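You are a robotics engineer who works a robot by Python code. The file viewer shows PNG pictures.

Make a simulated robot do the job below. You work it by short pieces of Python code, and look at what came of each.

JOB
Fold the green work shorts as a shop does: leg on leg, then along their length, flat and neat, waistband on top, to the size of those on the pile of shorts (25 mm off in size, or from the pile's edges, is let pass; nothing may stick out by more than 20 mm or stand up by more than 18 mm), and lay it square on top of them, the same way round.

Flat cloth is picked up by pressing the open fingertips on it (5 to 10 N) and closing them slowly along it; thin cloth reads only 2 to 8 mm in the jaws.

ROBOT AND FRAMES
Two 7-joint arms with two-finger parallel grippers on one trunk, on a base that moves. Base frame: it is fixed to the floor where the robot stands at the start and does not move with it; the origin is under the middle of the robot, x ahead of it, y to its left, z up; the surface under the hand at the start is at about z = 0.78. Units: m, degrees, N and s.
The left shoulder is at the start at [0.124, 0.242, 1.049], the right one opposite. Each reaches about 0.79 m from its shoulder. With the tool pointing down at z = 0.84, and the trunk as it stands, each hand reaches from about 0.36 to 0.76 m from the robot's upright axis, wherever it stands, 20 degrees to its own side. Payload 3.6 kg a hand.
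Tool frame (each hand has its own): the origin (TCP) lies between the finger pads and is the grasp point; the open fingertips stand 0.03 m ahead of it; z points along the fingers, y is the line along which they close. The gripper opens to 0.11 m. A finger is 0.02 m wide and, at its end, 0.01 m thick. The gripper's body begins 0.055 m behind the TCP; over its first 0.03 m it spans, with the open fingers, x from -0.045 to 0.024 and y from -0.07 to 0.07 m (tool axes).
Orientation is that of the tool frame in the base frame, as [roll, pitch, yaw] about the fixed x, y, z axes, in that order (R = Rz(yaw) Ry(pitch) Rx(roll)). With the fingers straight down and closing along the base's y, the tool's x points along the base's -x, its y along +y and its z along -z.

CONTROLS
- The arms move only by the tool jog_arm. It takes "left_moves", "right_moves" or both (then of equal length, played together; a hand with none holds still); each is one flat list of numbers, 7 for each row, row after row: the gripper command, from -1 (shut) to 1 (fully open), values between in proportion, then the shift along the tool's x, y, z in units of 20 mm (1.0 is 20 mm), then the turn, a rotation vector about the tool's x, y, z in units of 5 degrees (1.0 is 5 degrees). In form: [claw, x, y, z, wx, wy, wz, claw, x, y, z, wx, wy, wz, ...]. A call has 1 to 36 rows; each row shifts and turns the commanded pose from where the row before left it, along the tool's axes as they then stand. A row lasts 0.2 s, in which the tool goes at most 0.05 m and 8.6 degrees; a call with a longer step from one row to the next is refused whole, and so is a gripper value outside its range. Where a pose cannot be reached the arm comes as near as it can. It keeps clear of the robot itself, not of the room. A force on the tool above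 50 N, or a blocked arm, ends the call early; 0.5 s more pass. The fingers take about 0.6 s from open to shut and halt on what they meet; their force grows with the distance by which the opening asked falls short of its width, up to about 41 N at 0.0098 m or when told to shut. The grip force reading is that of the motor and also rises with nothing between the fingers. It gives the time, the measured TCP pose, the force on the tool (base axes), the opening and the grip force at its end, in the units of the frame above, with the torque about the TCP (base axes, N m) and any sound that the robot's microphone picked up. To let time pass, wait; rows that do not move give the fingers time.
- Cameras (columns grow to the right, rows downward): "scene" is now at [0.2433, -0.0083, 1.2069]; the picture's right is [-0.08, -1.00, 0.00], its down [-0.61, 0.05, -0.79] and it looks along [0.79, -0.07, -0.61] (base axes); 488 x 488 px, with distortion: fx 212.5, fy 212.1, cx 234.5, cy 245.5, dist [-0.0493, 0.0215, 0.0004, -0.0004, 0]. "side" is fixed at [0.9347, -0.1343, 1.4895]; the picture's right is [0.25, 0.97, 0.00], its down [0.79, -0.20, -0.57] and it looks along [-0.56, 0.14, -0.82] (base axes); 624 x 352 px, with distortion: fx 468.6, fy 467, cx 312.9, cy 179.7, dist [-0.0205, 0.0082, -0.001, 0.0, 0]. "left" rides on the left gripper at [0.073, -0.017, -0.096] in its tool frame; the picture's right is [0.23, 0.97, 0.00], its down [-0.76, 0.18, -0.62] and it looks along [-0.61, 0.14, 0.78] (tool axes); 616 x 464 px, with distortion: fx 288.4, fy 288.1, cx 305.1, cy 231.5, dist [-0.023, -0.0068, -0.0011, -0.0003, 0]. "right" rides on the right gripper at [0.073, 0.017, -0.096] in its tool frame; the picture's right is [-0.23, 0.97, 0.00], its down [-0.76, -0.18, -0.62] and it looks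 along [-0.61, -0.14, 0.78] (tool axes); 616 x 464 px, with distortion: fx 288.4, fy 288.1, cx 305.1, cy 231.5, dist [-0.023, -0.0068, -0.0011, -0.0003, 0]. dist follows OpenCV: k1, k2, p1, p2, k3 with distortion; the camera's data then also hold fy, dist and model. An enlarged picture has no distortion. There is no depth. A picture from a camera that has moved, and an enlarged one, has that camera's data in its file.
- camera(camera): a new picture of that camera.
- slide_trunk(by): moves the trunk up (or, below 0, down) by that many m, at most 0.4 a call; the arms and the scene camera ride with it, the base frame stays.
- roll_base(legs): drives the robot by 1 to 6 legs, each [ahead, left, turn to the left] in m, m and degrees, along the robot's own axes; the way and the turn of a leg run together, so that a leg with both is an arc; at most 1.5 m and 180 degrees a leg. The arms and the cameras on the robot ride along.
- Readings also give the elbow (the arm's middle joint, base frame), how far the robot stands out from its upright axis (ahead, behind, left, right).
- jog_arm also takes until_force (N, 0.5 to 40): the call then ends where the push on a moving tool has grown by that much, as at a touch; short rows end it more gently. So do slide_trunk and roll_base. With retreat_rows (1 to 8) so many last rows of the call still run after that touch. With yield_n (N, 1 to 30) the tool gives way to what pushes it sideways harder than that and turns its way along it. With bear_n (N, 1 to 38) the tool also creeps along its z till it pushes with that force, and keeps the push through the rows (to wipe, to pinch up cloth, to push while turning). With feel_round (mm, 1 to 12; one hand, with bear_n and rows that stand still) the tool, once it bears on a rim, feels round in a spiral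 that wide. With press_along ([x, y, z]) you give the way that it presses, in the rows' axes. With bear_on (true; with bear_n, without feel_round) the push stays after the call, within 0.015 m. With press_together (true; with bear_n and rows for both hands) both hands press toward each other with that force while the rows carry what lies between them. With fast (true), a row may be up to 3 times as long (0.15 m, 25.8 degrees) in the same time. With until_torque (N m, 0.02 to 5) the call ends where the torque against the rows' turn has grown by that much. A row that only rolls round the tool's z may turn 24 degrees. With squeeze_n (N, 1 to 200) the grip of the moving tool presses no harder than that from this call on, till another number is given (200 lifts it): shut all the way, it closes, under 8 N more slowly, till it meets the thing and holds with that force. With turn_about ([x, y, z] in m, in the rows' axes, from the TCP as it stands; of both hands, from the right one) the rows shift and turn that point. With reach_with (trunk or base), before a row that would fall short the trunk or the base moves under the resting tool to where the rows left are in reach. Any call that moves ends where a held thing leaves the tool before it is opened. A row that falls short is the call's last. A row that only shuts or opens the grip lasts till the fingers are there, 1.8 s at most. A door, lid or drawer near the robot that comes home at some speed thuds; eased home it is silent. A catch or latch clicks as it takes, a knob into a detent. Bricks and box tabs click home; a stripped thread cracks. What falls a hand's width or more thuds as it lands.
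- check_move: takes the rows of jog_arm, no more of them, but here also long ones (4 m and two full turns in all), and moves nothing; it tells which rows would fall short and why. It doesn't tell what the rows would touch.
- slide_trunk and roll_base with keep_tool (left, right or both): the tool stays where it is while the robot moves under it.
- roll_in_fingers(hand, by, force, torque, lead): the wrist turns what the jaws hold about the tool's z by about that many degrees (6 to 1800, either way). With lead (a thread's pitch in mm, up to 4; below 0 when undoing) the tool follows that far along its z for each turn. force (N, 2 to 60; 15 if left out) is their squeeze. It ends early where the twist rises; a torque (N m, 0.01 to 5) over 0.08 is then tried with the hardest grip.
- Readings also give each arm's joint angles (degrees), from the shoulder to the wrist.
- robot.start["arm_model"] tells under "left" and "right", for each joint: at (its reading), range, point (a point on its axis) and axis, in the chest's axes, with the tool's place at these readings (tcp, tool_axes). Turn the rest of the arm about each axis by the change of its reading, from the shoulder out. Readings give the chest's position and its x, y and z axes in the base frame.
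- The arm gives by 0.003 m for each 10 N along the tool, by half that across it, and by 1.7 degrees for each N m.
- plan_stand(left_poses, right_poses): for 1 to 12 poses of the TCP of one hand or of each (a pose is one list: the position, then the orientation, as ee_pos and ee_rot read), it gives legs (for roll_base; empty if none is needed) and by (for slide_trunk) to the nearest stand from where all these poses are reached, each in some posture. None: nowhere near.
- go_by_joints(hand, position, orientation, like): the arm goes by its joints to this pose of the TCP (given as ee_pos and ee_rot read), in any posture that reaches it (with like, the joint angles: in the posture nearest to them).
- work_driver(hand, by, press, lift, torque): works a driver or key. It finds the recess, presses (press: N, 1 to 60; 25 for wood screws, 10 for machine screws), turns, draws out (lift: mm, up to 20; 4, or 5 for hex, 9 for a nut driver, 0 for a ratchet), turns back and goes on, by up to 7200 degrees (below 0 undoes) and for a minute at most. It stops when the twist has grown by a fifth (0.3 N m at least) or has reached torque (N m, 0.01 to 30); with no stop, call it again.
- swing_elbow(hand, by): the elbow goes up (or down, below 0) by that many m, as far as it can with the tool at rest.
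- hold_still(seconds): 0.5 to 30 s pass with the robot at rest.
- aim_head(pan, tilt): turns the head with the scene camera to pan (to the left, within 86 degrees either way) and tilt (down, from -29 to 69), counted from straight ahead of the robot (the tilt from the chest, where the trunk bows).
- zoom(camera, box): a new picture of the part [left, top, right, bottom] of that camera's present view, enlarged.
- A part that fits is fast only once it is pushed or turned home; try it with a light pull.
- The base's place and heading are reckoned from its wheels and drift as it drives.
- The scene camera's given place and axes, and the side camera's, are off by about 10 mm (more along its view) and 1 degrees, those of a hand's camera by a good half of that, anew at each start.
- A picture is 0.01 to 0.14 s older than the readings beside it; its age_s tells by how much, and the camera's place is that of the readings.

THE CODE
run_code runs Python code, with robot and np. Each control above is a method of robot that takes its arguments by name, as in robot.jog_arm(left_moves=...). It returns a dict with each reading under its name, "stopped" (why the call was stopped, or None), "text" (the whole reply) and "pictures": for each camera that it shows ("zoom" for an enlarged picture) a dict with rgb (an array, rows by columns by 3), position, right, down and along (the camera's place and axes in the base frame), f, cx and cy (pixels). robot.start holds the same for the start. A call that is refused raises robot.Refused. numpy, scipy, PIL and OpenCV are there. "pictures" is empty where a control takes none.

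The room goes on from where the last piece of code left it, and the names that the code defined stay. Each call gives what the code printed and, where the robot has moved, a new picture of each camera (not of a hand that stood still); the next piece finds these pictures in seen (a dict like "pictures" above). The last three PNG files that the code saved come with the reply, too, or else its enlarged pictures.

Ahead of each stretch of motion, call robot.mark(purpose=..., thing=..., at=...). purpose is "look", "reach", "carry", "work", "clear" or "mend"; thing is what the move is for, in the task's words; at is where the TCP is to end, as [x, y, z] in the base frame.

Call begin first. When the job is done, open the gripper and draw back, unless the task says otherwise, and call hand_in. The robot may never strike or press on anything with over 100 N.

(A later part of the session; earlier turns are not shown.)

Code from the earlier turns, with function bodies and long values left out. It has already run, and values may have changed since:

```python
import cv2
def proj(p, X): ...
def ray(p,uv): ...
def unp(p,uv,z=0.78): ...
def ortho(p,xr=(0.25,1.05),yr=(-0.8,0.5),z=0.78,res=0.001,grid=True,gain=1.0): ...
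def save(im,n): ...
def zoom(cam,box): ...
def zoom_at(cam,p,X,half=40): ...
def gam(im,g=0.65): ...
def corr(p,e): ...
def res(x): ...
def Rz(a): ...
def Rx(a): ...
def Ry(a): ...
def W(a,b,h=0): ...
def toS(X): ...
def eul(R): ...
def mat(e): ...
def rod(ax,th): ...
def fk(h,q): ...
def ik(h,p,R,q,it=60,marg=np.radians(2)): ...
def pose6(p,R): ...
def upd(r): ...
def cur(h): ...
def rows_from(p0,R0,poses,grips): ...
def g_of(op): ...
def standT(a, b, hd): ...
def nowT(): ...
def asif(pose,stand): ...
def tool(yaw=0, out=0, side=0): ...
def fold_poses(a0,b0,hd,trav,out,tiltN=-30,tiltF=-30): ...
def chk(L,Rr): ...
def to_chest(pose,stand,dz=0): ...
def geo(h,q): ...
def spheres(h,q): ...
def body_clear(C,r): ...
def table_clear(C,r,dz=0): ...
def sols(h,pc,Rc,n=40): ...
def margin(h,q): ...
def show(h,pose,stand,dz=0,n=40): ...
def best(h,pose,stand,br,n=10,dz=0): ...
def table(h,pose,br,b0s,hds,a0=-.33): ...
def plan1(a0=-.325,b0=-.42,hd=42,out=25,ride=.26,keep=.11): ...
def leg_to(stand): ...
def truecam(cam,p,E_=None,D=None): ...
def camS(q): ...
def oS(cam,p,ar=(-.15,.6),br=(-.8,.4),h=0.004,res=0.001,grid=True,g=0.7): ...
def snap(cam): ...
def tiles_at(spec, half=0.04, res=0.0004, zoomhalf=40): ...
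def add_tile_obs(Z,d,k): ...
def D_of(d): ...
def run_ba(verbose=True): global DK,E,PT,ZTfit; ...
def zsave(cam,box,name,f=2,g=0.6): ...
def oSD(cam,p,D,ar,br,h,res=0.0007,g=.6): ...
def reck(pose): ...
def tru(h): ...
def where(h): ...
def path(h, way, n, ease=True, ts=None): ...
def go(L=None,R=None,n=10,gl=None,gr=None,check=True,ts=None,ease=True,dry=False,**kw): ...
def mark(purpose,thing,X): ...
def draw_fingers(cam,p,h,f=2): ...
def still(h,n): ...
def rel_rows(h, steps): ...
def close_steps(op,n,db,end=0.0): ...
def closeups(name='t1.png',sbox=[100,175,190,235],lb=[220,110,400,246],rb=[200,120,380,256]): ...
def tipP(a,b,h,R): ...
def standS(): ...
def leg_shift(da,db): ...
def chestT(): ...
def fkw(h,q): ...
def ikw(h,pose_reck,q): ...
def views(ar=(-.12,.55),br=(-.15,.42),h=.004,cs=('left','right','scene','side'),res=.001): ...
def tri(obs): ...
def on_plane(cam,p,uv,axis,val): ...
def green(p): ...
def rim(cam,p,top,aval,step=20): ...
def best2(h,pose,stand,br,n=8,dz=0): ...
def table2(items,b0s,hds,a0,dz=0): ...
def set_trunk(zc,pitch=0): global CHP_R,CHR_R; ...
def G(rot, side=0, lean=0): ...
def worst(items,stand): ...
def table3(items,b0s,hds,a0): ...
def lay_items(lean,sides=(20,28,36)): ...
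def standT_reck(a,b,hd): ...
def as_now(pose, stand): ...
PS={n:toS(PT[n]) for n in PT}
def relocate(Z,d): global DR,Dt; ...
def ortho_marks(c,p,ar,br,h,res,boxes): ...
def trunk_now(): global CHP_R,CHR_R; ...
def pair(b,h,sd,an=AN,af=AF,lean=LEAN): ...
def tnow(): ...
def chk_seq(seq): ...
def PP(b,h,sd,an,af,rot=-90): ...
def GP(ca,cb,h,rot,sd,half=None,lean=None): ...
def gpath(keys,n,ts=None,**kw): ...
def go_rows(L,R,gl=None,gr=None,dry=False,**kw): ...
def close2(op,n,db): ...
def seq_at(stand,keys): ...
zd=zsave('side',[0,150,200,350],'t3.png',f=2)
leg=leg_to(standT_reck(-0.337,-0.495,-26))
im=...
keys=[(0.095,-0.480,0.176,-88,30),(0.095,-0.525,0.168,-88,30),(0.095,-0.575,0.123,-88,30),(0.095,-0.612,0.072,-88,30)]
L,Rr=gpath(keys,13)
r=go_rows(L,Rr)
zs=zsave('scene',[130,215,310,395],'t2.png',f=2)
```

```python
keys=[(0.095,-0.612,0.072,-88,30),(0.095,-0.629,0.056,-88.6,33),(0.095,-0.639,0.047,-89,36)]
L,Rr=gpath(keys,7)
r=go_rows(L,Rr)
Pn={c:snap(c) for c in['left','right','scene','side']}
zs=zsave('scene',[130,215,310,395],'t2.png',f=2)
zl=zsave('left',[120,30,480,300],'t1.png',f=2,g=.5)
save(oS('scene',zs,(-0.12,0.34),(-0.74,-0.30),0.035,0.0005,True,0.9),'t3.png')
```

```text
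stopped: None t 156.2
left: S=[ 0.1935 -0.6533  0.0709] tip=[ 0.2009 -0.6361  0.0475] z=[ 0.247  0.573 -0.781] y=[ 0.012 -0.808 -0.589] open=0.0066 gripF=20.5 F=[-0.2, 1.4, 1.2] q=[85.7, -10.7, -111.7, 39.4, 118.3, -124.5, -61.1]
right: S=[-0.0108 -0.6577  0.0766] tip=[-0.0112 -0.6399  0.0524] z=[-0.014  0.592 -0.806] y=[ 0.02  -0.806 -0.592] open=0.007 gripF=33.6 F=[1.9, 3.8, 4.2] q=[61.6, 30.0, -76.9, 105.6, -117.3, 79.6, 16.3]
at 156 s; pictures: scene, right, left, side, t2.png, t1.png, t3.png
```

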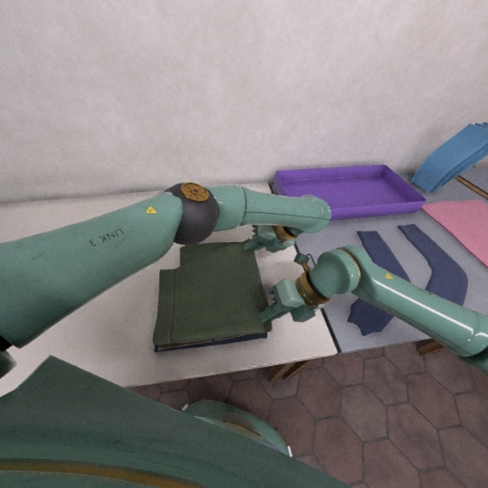

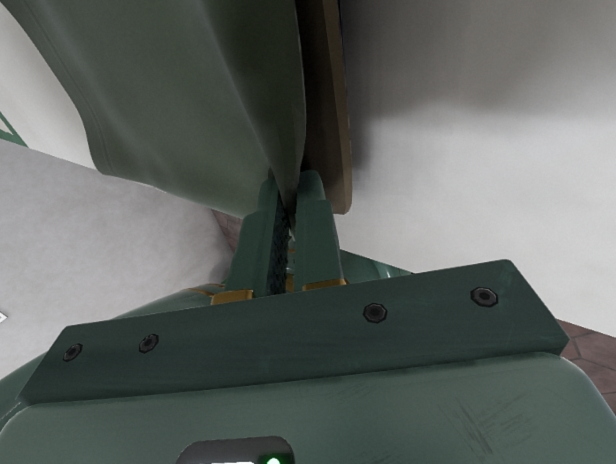

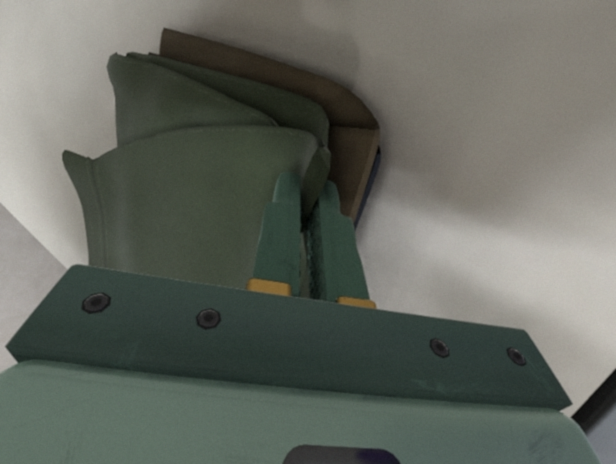

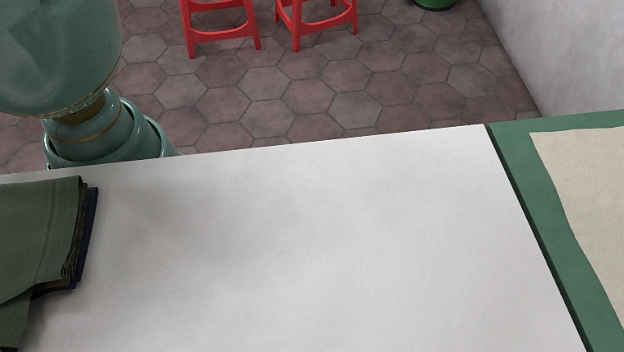

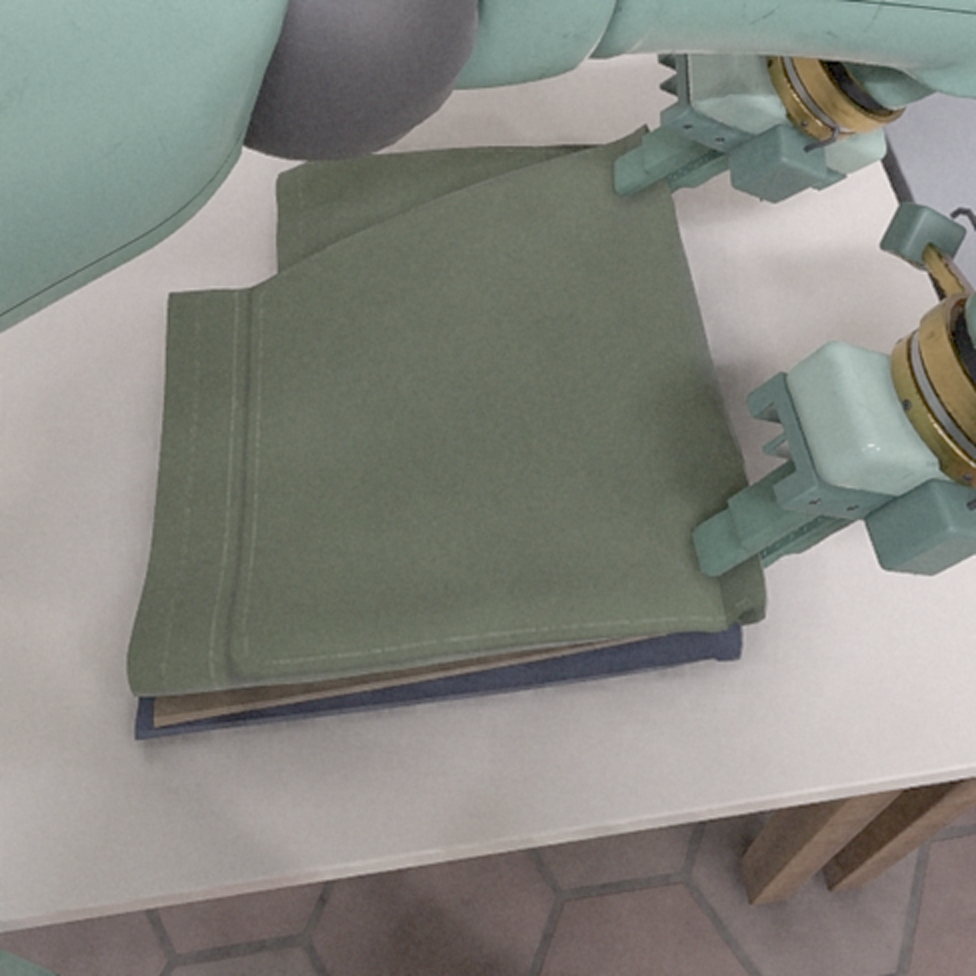

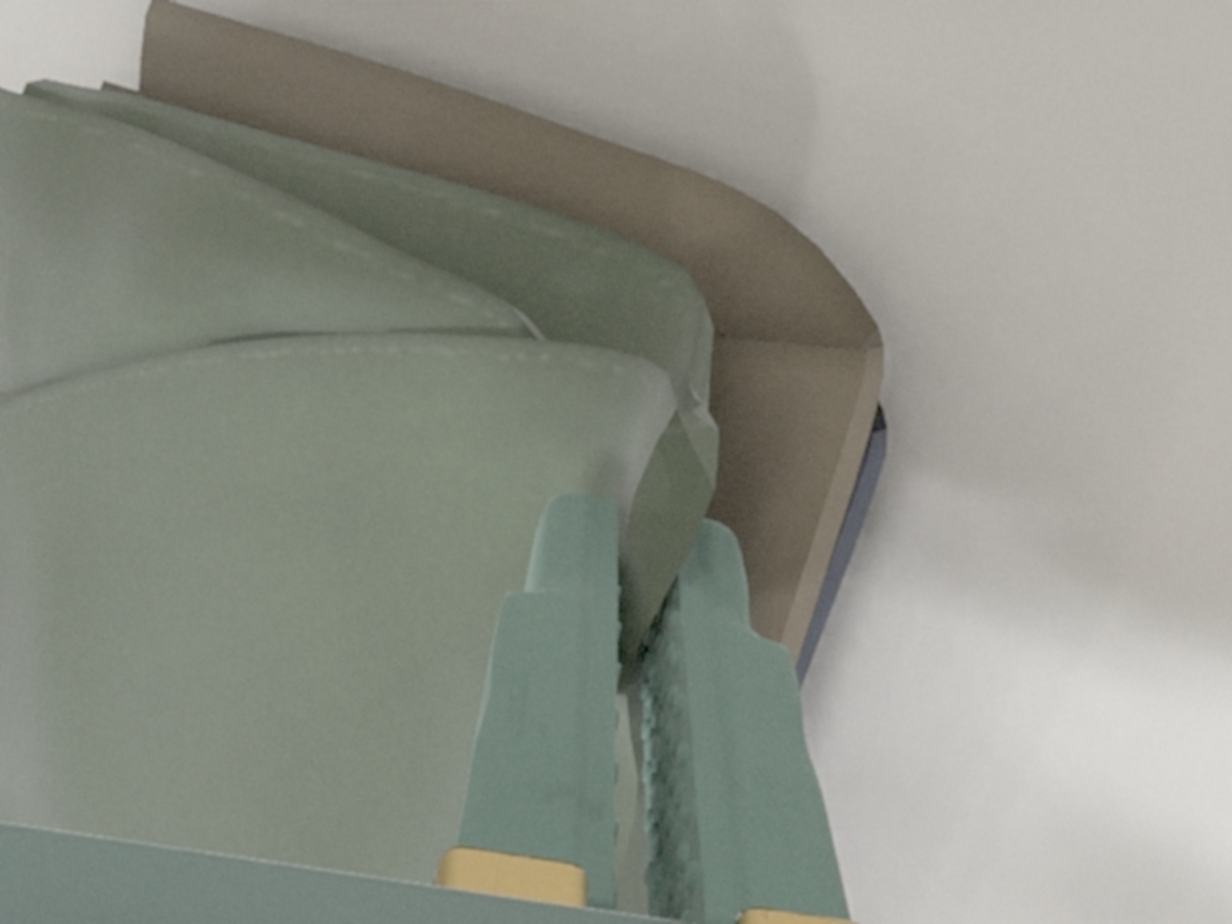

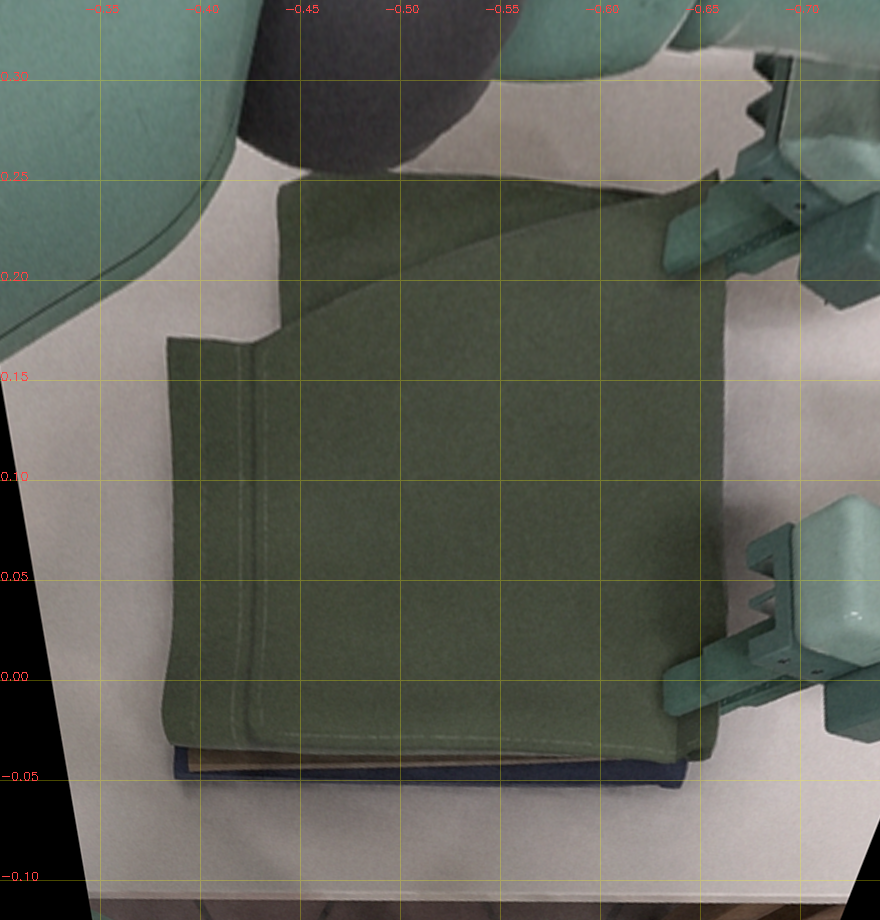

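```python
import numpy as np
P0=GP(0.095,-0.639,0.047,-89,36)
ops=[.014,.018,.022,.026,.030,.033,.036,.038,.040]
back=[0,.001,.003,.007,.012,.018,.025,.032,.038]
up=[.003,.005,.007,.008,.009,.010,.012,.015,.020]
sd=[36,36,36,36,36,35,34,32,29]
L=[];Rr=[]
for o,bk,u,s_ in zip(ops,back,up,sd):
    l,r_=GP(0.095,-0.639,0.047+u,-89,s_)
    L.append((l[0]-bk*P0[0][1][:,2],l[1])); Rr.append((r_[0]-bk*P0[1][1][:,2],r_[1]))
tl=toS(L[-1][0]+0.03*L[-1][1][:,2]); tr=toS(Rr[-1][0]+0.03*Rr[-1][1][:,2]); print(tl,tr)
n2=7
for k in range(1,n2+1):
    u=k/n2; e=1-(1-u)**1.7; f=0.5-0.5*np.cos(np.pi*u)
    s_=29+(8-29)*e
    pl=tl+np.array([(0.235-tl[0])*f,(-0.63-tl[1])*f,(0.17-tl[2])*e]); pr=tr+np.array([(0.02-tr[0])*f,(-0.64-tr[1])*f,(0.17-tr[2])*e])
    L.append(tipP(*pl,G(-89,s_,15))); Rr.append(tipP(*pr,G(-89,s_,0))); ops.append(.04)
g=[g_of(o) for o in ops]
mark('clear','green work shorts',W(0.13,-0.635,0.20))
r=go_rows(L,Rr,g,g)
Pn={c:snap(c) for c in['left','right','scene','side']}
zs=zsave('scene',[130,215,310,395],'t2.png',f=2)
zd=zsave('side',[0,160,190,350],'t1.png',f=2)
save(oS('scene',zs,(-0.12,0.34),(-0.74,-0.30),0.035,0.0005,True,0.9),'t3.png')
```

```text
[ 0.1915 -0.6589  0.0967] [-0.0106 -0.6632  0.1007]
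stopped: None t 159.7
left: S=[ 0.2275 -0.6341  0.1984] tip=[ 0.2352 -0.63    0.1697] z=[ 0.256  0.134 -0.957] y=[ 0.016 -0.991 -0.135] open=0.0398 gripF=0.0 F=[-0.1, -0.2, 0.0] q=[100.2, 18.3, -96.3, 80.3, 113.8, -112.1, -55.3]
right: S=[ 0.021  -0.6439  0.1972] tip=[ 0.0208 -0.6399  0.1675] z=[-0.009  0.134 -0.991] y=[ 0.013 -0.991 -0.134] open=0.0402 gripF=0.0 F=[-0.2, 0.1, 0.0] q=[91.2, 14.5, -85.1, 106.3, -126.5, 106.8, 30.7]
at 160 s; pictures: scene, right, left, side, t2.png, t1.png, t3.png
```

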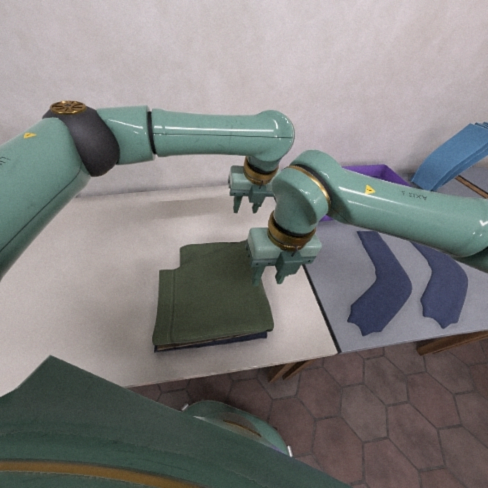

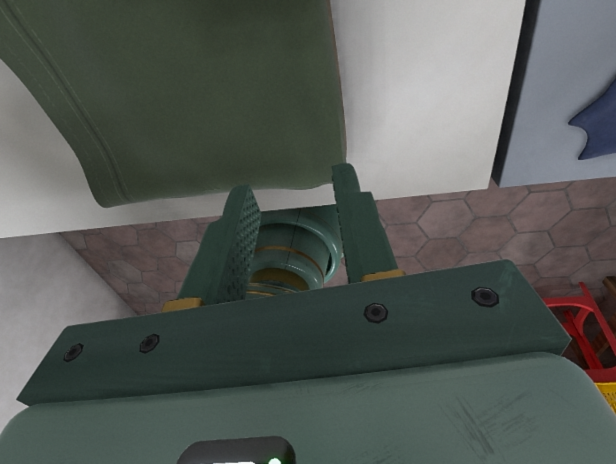

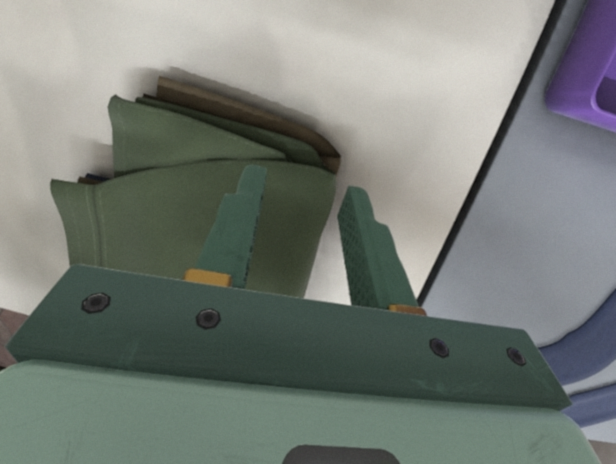

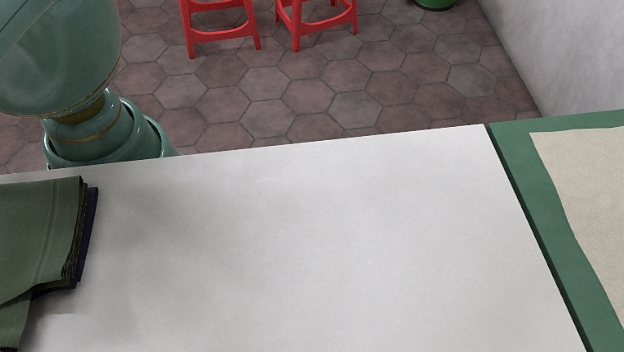

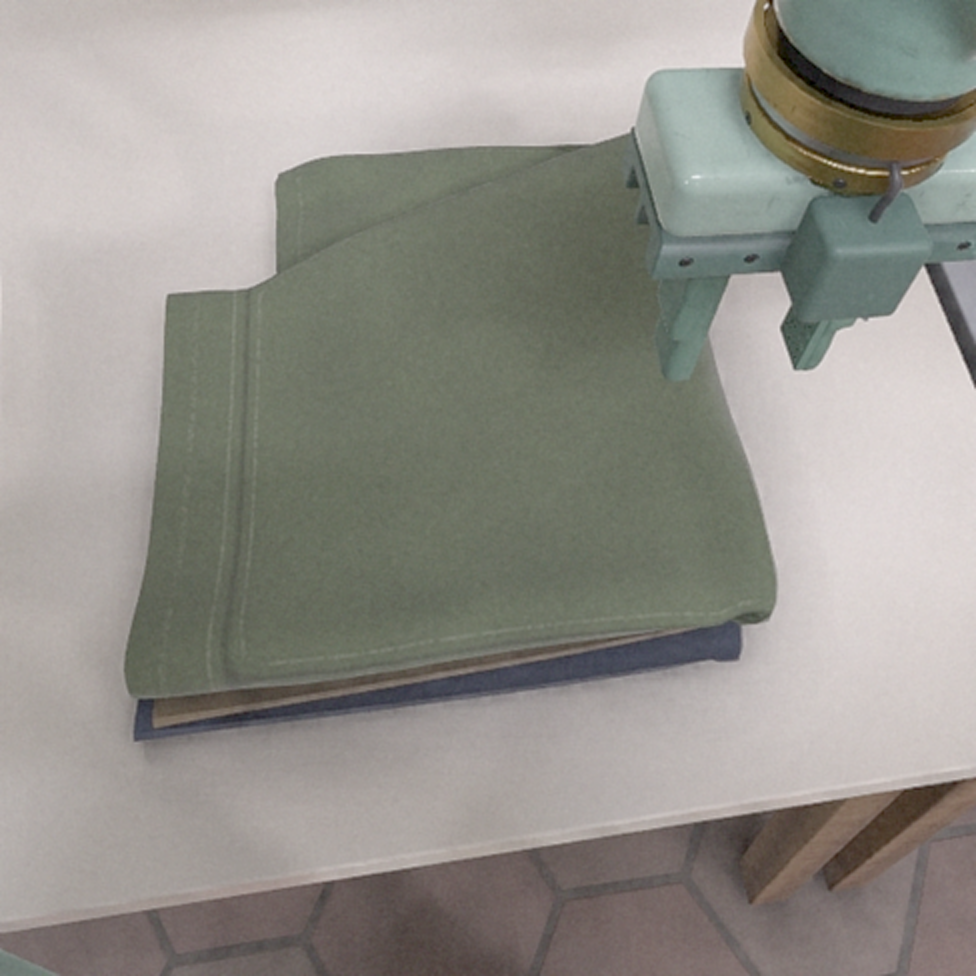

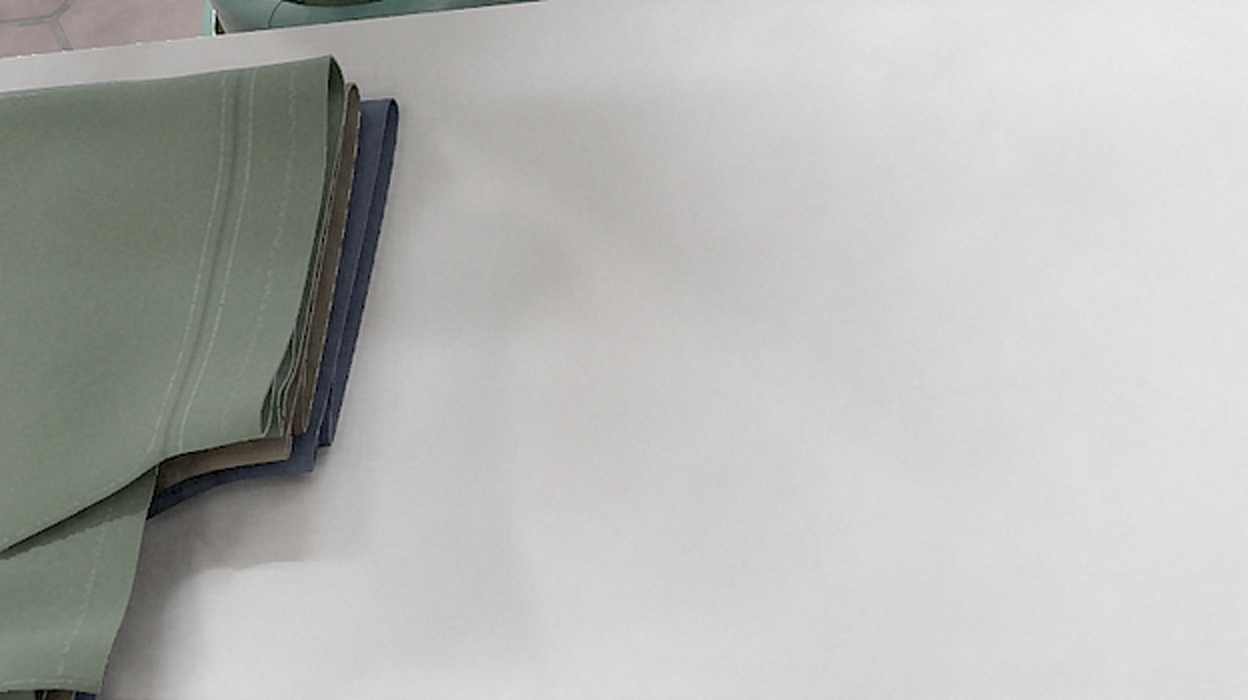

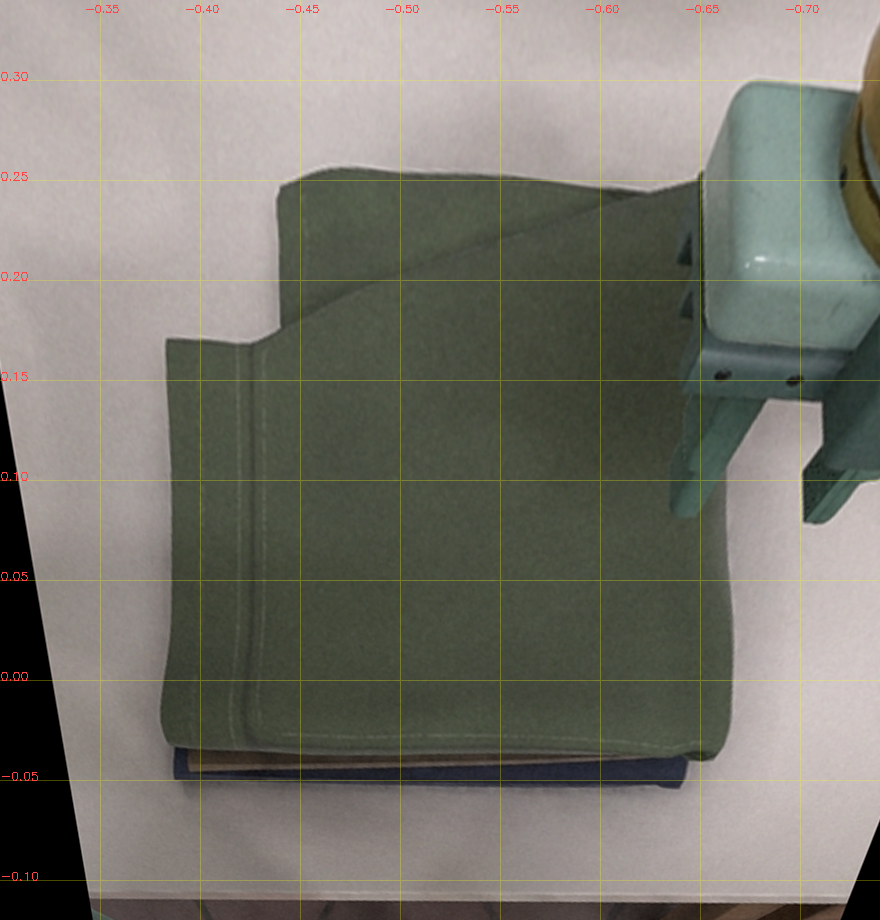

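```python
ZL=zsave('left',[30,40,390,310],'t1.png',f=2,g=.55)
ZR=zsave('right',[0,0,380,260],'t2.png',f=2,g=.55)
ZD=zsave('side',[0,165,130,352],'t3.png',f=2,g=.55)
print(ZL['rgb'].shape,ZR['rgb'].shape,ZD['rgb'].shape)
for c in ['left','right','scene','side']:
    print(c,camS(truecam(c,Pn[c]))['position'])
```

```text
(462, 616, 3) (462, 616, 3) (350, 624, 3)
left [ 0.2726 -0.6307  0.316 ]
right [ 0.0938 -0.6776  0.2896]
scene [-0.1893 -0.5421  0.5394]
side [ 0.479  -0.0516  0.7077]
at 160 s; pictures: t1.png, t2.png, t3.png
```

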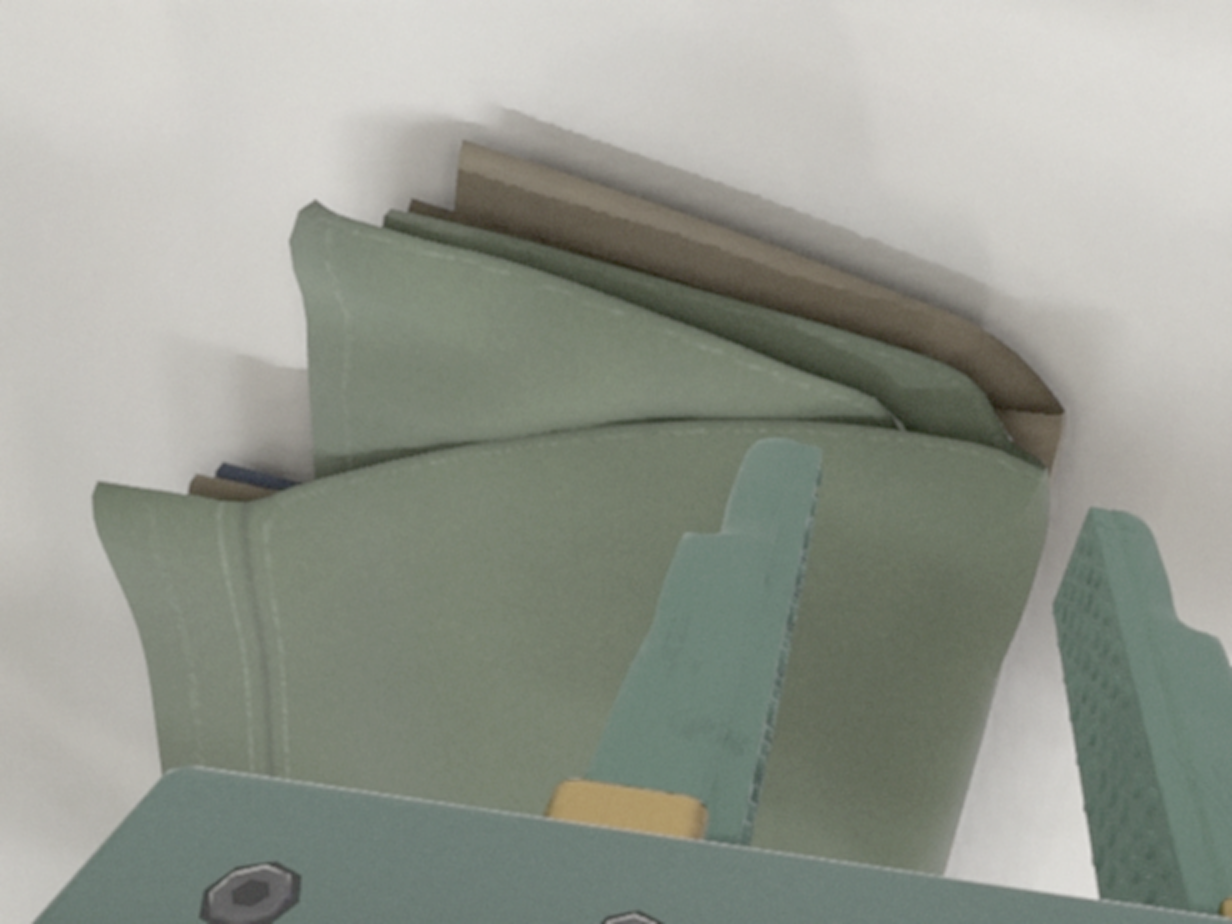

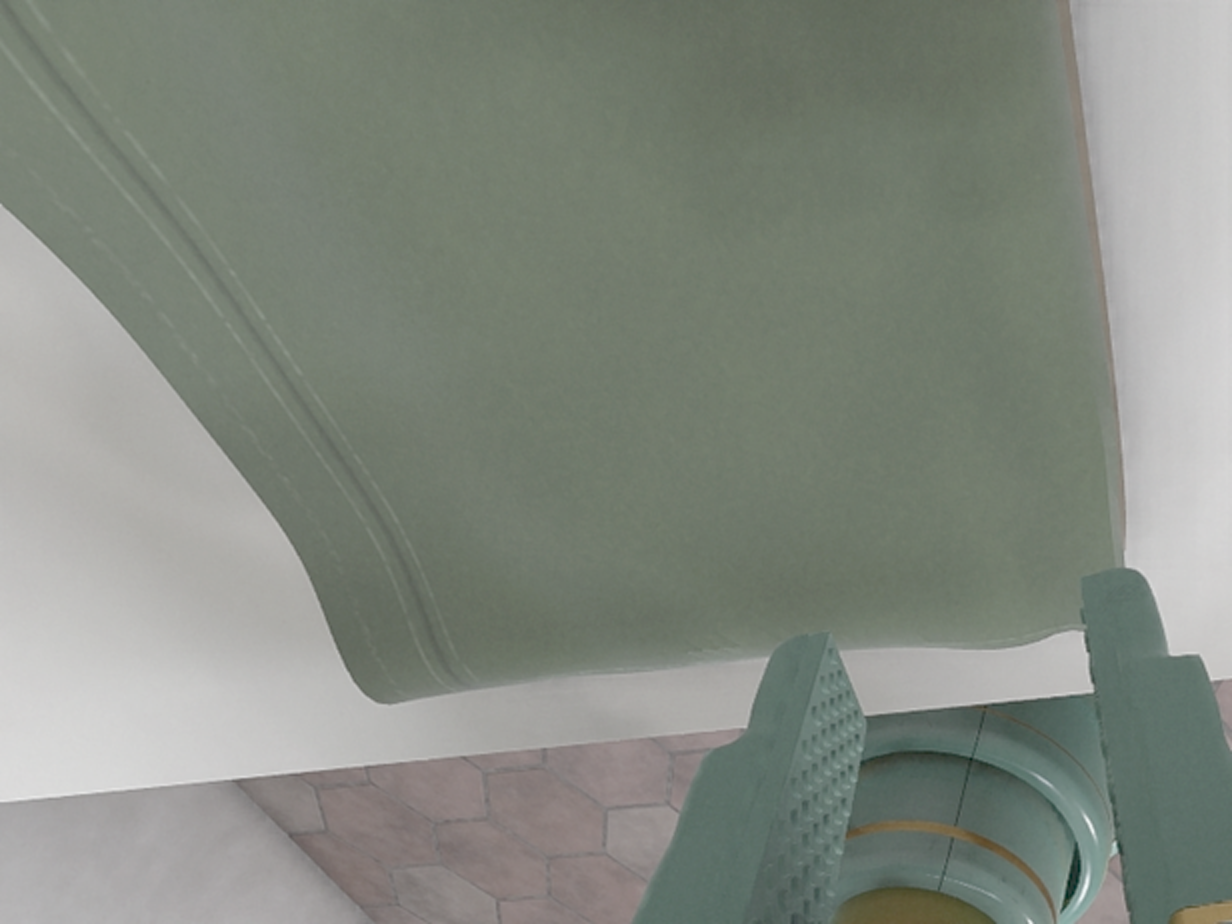

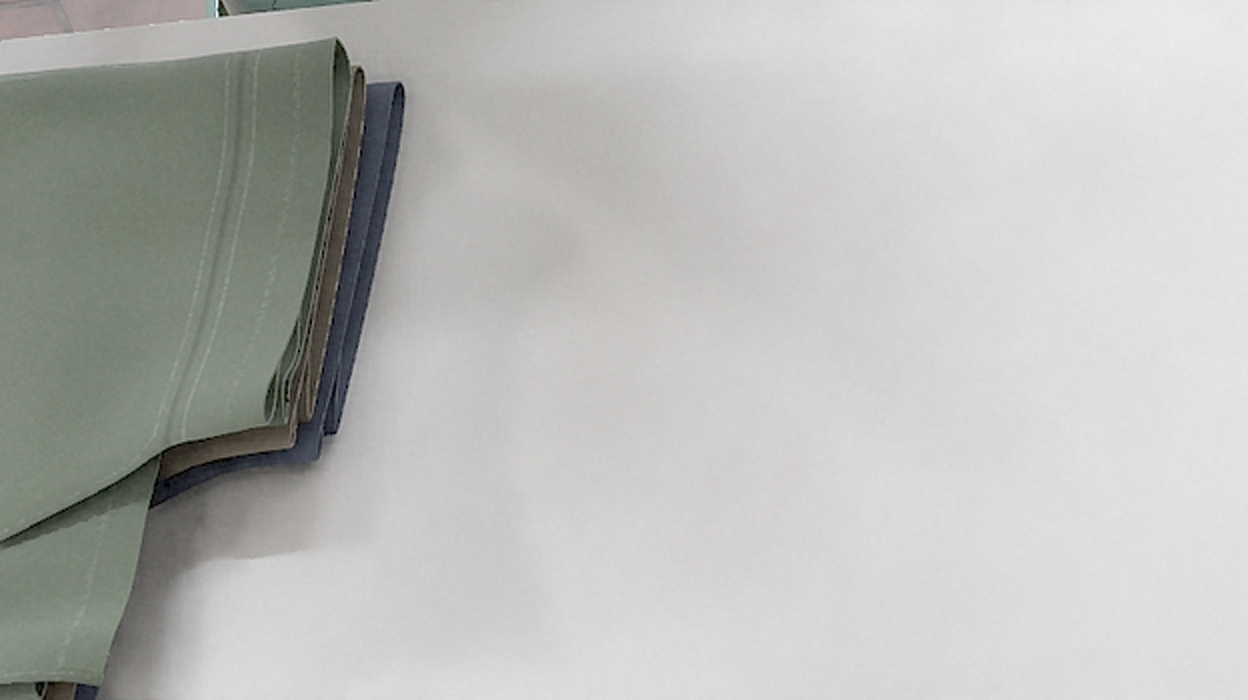

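```python
zs=zoom('scene',[130,215,310,395])
print('waist far',tri([('scene',zs,(168/2,294/2)),('left',ZL,(99/2,483/2)),('side',ZD,(268/2,422/2))]))
print('seam far',tri([('scene',zs,(250/2,289/2)),('left',ZL,(250/2,500/2)),('side',ZD,(168/2,447/2))]))
print('hem far',tri([('scene',zs,(278/2,176/2)),('left',ZL,(316/2,202/2)),('side',ZD,(100/2,685/2))]))
print('tanWF',tri([('left',ZL,(194/2,477/2)),('side',ZD,(292/2,446/2))]))
print('waist near',tri([('right',ZR,(378/2,700/2)),('side',ZD,(337/2,39/2))]))
# dark seam line stereo
def line_b(cam,p,h,avals,b0=-0.428,w=0.02):
    res=0.0002
    im=ortho(camS(truecam(cam,p)),(-0.05,0.18),(b0-w,b0+w),z=h,res=res,grid=False).astype(float).mean(2)
    out=[]
    for a in avals:
        v=int((0.18-a)/res); prof=im[max(v-8,0):v+8].mean(0)
        if prof.min()<3: out.append(np.nan); continue
        from scipy.ndimage import gaussian_filter1d as gf
        d=gf(prof,4)-gf(prof,18); u=np.argmin(d[15:-15])+15; out.append(b0+w-u*res)
    return np.array(out)
av=np.arange(-0.025,0.161,0.01)
zs2=zoom('scene',[145,262,230,350]); zr2=zoom('right',[0,10,200,220]); zl2=zoom('left',[40,160,180,280])
hs=np.arange(0.025,0.075,0.002)
Bs={c:np.array([line_b(c,p,h,av) for h in hs]) for c,p in[('scene',zs2),('side',ZD),('right',zr2),('left',zl2)]}
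for i,a in enumerate(av):
    s=f'a={a:.3f}'
    for c1,c2 in[('scene','side'),('right','side'),('left','side')]:
        d=Bs[c1][:,i]-Bs[c2][:,i]; ok=np.isfinite(d)
        if ok.sum()>3 and np.nanmin(np.abs(d))<0.0015:
            k=np.nanargmin(np.abs(d)); s+=f'  {c1}: h={hs[k]:.3f} b={Bs[c1][k,i]:.3f}'
    print(s)
```

```text
waist far (array([ 0.1561, -0.3882,  0.0582]), np.float64(0.0035384174102661447))
seam far (array([ 0.1588, -0.4282,  0.0518]), np.float64(0.0036566965226340767))
hem far (array([ 0.2457, -0.4401,  0.0384]), np.float64(0.003947486409478038))
tanWF (array([ 0.1546, -0.3903,  0.0312]), np.float64(0.002494216648597367))
waist near (array([-0.0314, -0.3881,  0.0603]), np.float64(0.0019165025260667915))
a=-0.025  scene: h=0.061 b=-0.428  right: h=0.063 b=-0.427
a=-0.015  scene: h=0.061 b=-0.429  right: h=0.033 b=-0.441
a=-0.005  scene: h=0.057 b=-0.429  right: h=0.059 b=-0.428
a=0.005  scene: h=0.053 b=-0.429  right: h=0.055 b=-0.427
a=0.015  scene: h=0.051 b=-0.429  right: h=0.053 b=-0.428
a=0.025  scene: h=0.049 b=-0.429  right: h=0.051 b=-0.427
a=0.035  scene: h=0.047 b=-0.429  right: h=0.051 b=-0.428
a=0.045  scene: h=0.047 b=-0.429  right: h=0.071 b=-0.416
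a=0.055  scene: h=0.047 b=-0.429  right: h=0.071 b=-0.415  left: h=0.053 b=-0.427
a=0.065  scene: h=0.047 b=-0.429  right: h=0.071 b=-0.415  left: h=0.053 b=-0.427
a=0.075  scene: h=0.047 b=-0.429  right: h=0.071 b=-0.415  left: h=0.073 b=-0.415
a=0.085  scene: h=0.047 b=-0.429  right: h=0.071 b=-0.414  left: h=0.053 b=-0.427
a=0.095  scene: h=0.047 b=-0.429  right: h=0.051 b=-0.428  left: h=0.053 b=-0.427
a=0.105  scene: h=0.047 b=-0.429  right: h=0.073 b=-0.414  left: h=0.053 b=-0.426
a=0.115  scene: h=0.049 b=-0.429  right: h=0.051 b=-0.426  left: h=0.053 b=-0.425
a=0.125  scene: h=0.051 b=-0.430  right: h=0.053 b=-0.427  left: h=0.055 b=-0.426
a=0.135  scene: h=0.051 b=-0.430  right: h=0.055 b=-0.427  left: h=0.057 b=-0.426
a=0.145  scene: h=0.053 b=-0.430  left: h=0.059 b=-0.427
a=0.155  scene: h=0.043 b=-0.428  left: h=0.059 b=-0.427
at 160 s; pictures: 479_zoom.png, 480_zoom.png, 481_zoom.png
```

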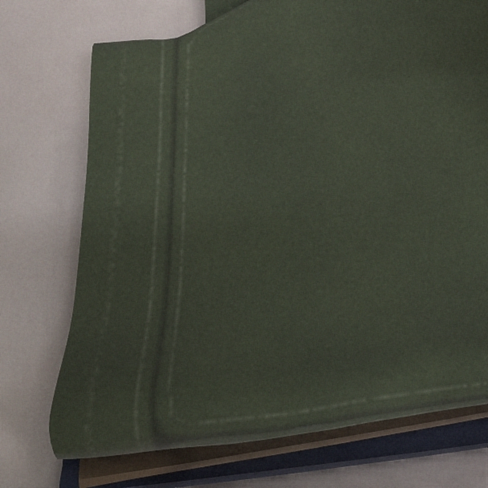

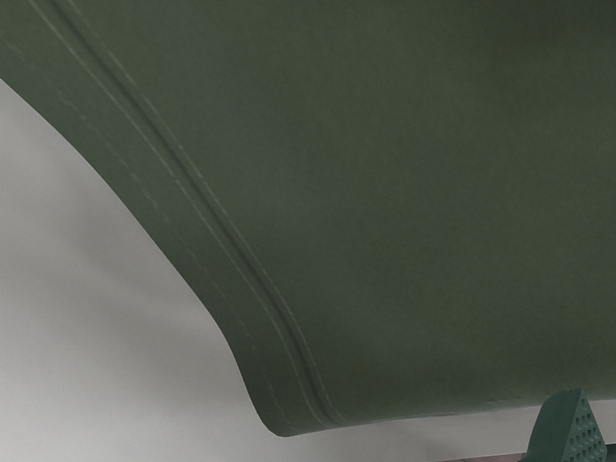

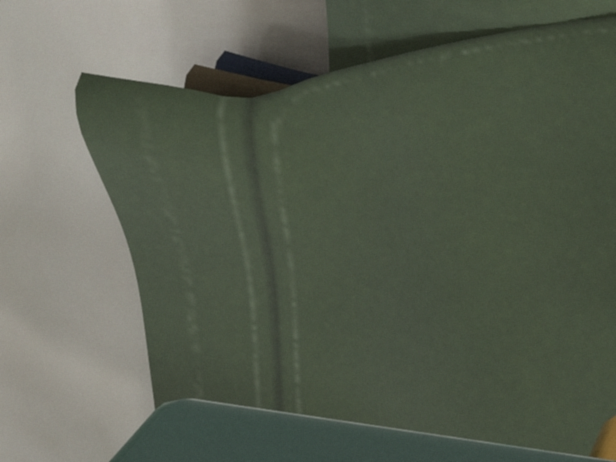

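```python
from scipy.ndimage import gaussian_filter as gf2, uniform_filter as uf
def multi(cam,boxes): return [zoom(cam,b) for b in boxes]
PSn=multi('scene',[[145,235,226,316],[200,235,281,316],[145,275,226,356],[200,275,281,356]])
PRn=multi('right',[[0,0,200,150],[170,0,370,150],[60,80,260,230],[180,70,380,220]])
PLn=multi('left',[[40,80,240,230],[170,90,370,240],[40,160,240,310],[160,160,360,310]])
def mosaic(cam,ps,h,ar=(-0.06,0.27),br=(-0.68,-0.37),res=0.0005):
    acc=0;w=0
    for p in ps:
        im=ortho(camS(truecam(cam,p)),ar,br,z=h,res=res,grid=False).astype(np.float32).mean(2)
        m=cv2.erode((im>2).astype('uint8'),np.ones((5,5),'uint8')).astype(np.float32)
        acc=acc+im*m; w=w+m
    return acc/np.maximum(w,1),w>0
def bp(im,m,s1=1.2,s2=7):
    m=m.astype(np.float32); l=np.log(np.maximum(im,3))*m
    return (gf2(l,s1)/np.maximum(gf2(m,s1),1e-3)-gf2(l,s2)/np.maximum(gf2(m,s2),1e-3))*m
A,mA=mosaic('scene',PSn,0.048);B,mB=mosaic('right',PRn,0.048);C,mC=mosaic('left',PLn,0.048)
sh=lambda x:np.clip(128+x*4000,0,255).astype('uint8')
save(np.dstack([np.hstack([sh(bp(A,mA)),sh(bp(B,mB)),sh(bp(C,mC))])]*3),'t1.png')
```

```text
at 160 s; pictures: t1.png
```

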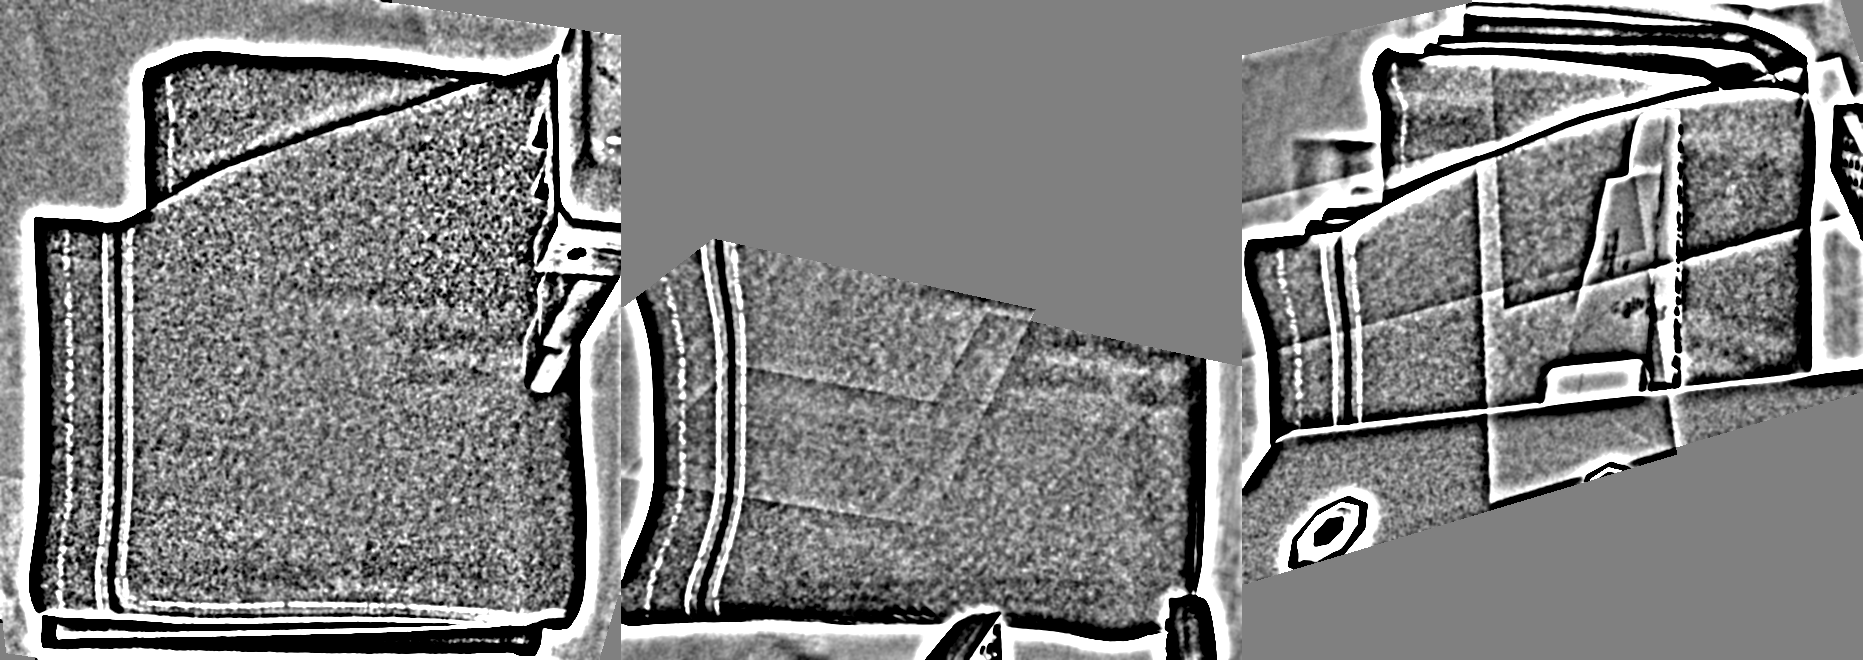

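```python
def avgzoom(cam,box,n=10):
    p=dict(zoom(cam,box)); acc=np.log(np.maximum(p['rgb'].astype(np.float32).mean(2),3)); first=acc.copy()
    for i in range(n-1):
        acc+=np.log(np.maximum(zoom(cam,box)['rgb'].astype(np.float32).mean(2),3))
    acc/=n; p['log']=acc; p['noise']=float(np.median(np.abs((first-acc)-np.median(first-acc))))
    return p
import time; t0=time.time()
PSn=[avgzoom('scene',b) for b in [[145,235,226,316],[200,235,281,316],[145,275,226,356],[200,275,281,356]]]
PRn=[avgzoom('right',b,6) for b in [[0,0,200,150],[170,0,370,150],[60,80,260,230],[180,70,380,220]]]
PLn=[avgzoom('left',b,6) for b in [[40,80,240,230],[170,90,370,240],[40,160,240,310],[160,160,360,310]]]
print(time.time()-t0,[p['noise'] for p in PSn+PRn+PLn])
AR=(-0.06,0.27);BR=(-0.68,-0.37);RES=0.0005
def warpf(cam,p,h,da=0,db=0):
    q=camS(truecam(cam,p))
    a=AR[1]-np.arange(int((AR[1]-AR[0])/RES))*RES+da; b=BR[1]-np.arange(int((BR[1]-BR[0])/RES))*RES+db
    Bm,Am=np.meshgrid(b,a); X=np.dstack([Am,Bm,np.full_like(Am,h)])-q['position']
    z=X@q['along']; u=(X@q['right'])/z*q['f']+q['cx']; v=(X@q['down'])/z*q['f']+q['cy']
    H,Wd=p['log'].shape
    m=(u>2)&(u<Wd-3)&(v>2)&(v<H-3)
    return cv2.remap(p['log'],u.astype(np.float32),v.astype(np.float32),cv2.INTER_LINEAR,borderMode=cv2.BORDER_REPLICATE),m
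def mos(cam,ps,h,da=0,db=0,s1=1.2,s2=5):
    acc=0;w=0
    for p in ps:
        im,m=warpf(cam,p,h,da,db); d=cv2.GaussianBlur(im,(0,0),s1)-cv2.GaussianBlur(im,(0,0),s2)
        acc=acc+np.clip(d,-0.012,0.012)*m; w=w+m
    return (acc/np.maximum(w,1)).astype(np.float32)
A=mos('scene',PSn,.048);B=mos('right',PRn,.048);C=mos('left',PLn,.048)
sh=lambda x:np.clip(128+x*10000,0,255).astype('uint8')
save(np.dstack([np.hstack([sh(A),sh(B),sh(C)])]*3),'t1.png')
def px(a,b): return int((AR[1]-a)/RES),int((BR[1]-b)/RES)
for nm,I,pts in[('R',B,[(0.03,-0.48),(0.03,-0.55),(0.03,-0.62),(0.0,-0.55)]),('L',C,[(0.14,-0.48),(0.13,-0.53),(0.18,-0.625),(0.22,-0.48)])]:
    for a,b in pts:
        v,u=px(a,b); T=A[v-30:v+30,u-30:u+30]; S_=I[v-60:v+60,max(u-60,0):u+60]
        R_=cv2.matchTemplate(S_,T,cv2.TM_CCOEFF_NORMED); k=np.unravel_index(R_.argmax(),R_.shape); print(nm,a,b,round(float(R_.max()),2),round(float(R_.std()),3),np.array(k)-30)
```

```text
31.888558864593506 [0.012367963790893555, 0.014693737030029297, 0.0158236026763916, 0.01422262191772461, 0.006581306457519531, 0.007605552673339844, 0.008132696151733398, 0.007115364074707031, 0.008269548416137695, 0.0101776123046875, 0.008428096771240234, 0.008563756942749023]
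R 0.03 -0.48 0.59 0.09 [  5 -12]
R 0.03 -0.55 0.89 0.084 [ 5 -9]
R 0.03 -0.62 0.57 0.092 [ 10 -10]
R 0.0 -0.55 0.41 0.085 [  8 -10]
L 0.14 -0.48 0.57 0.08 [ 10 -18]
L 0.13 -0.53 0.8 0.096 [  5 -14]
L 0.18 -0.625 0.26 0.063 [ 19 -16]
L 0.22 -0.48 0.32 0.102 [ -3 -13]
at 160 s; pictures: t1.png
```

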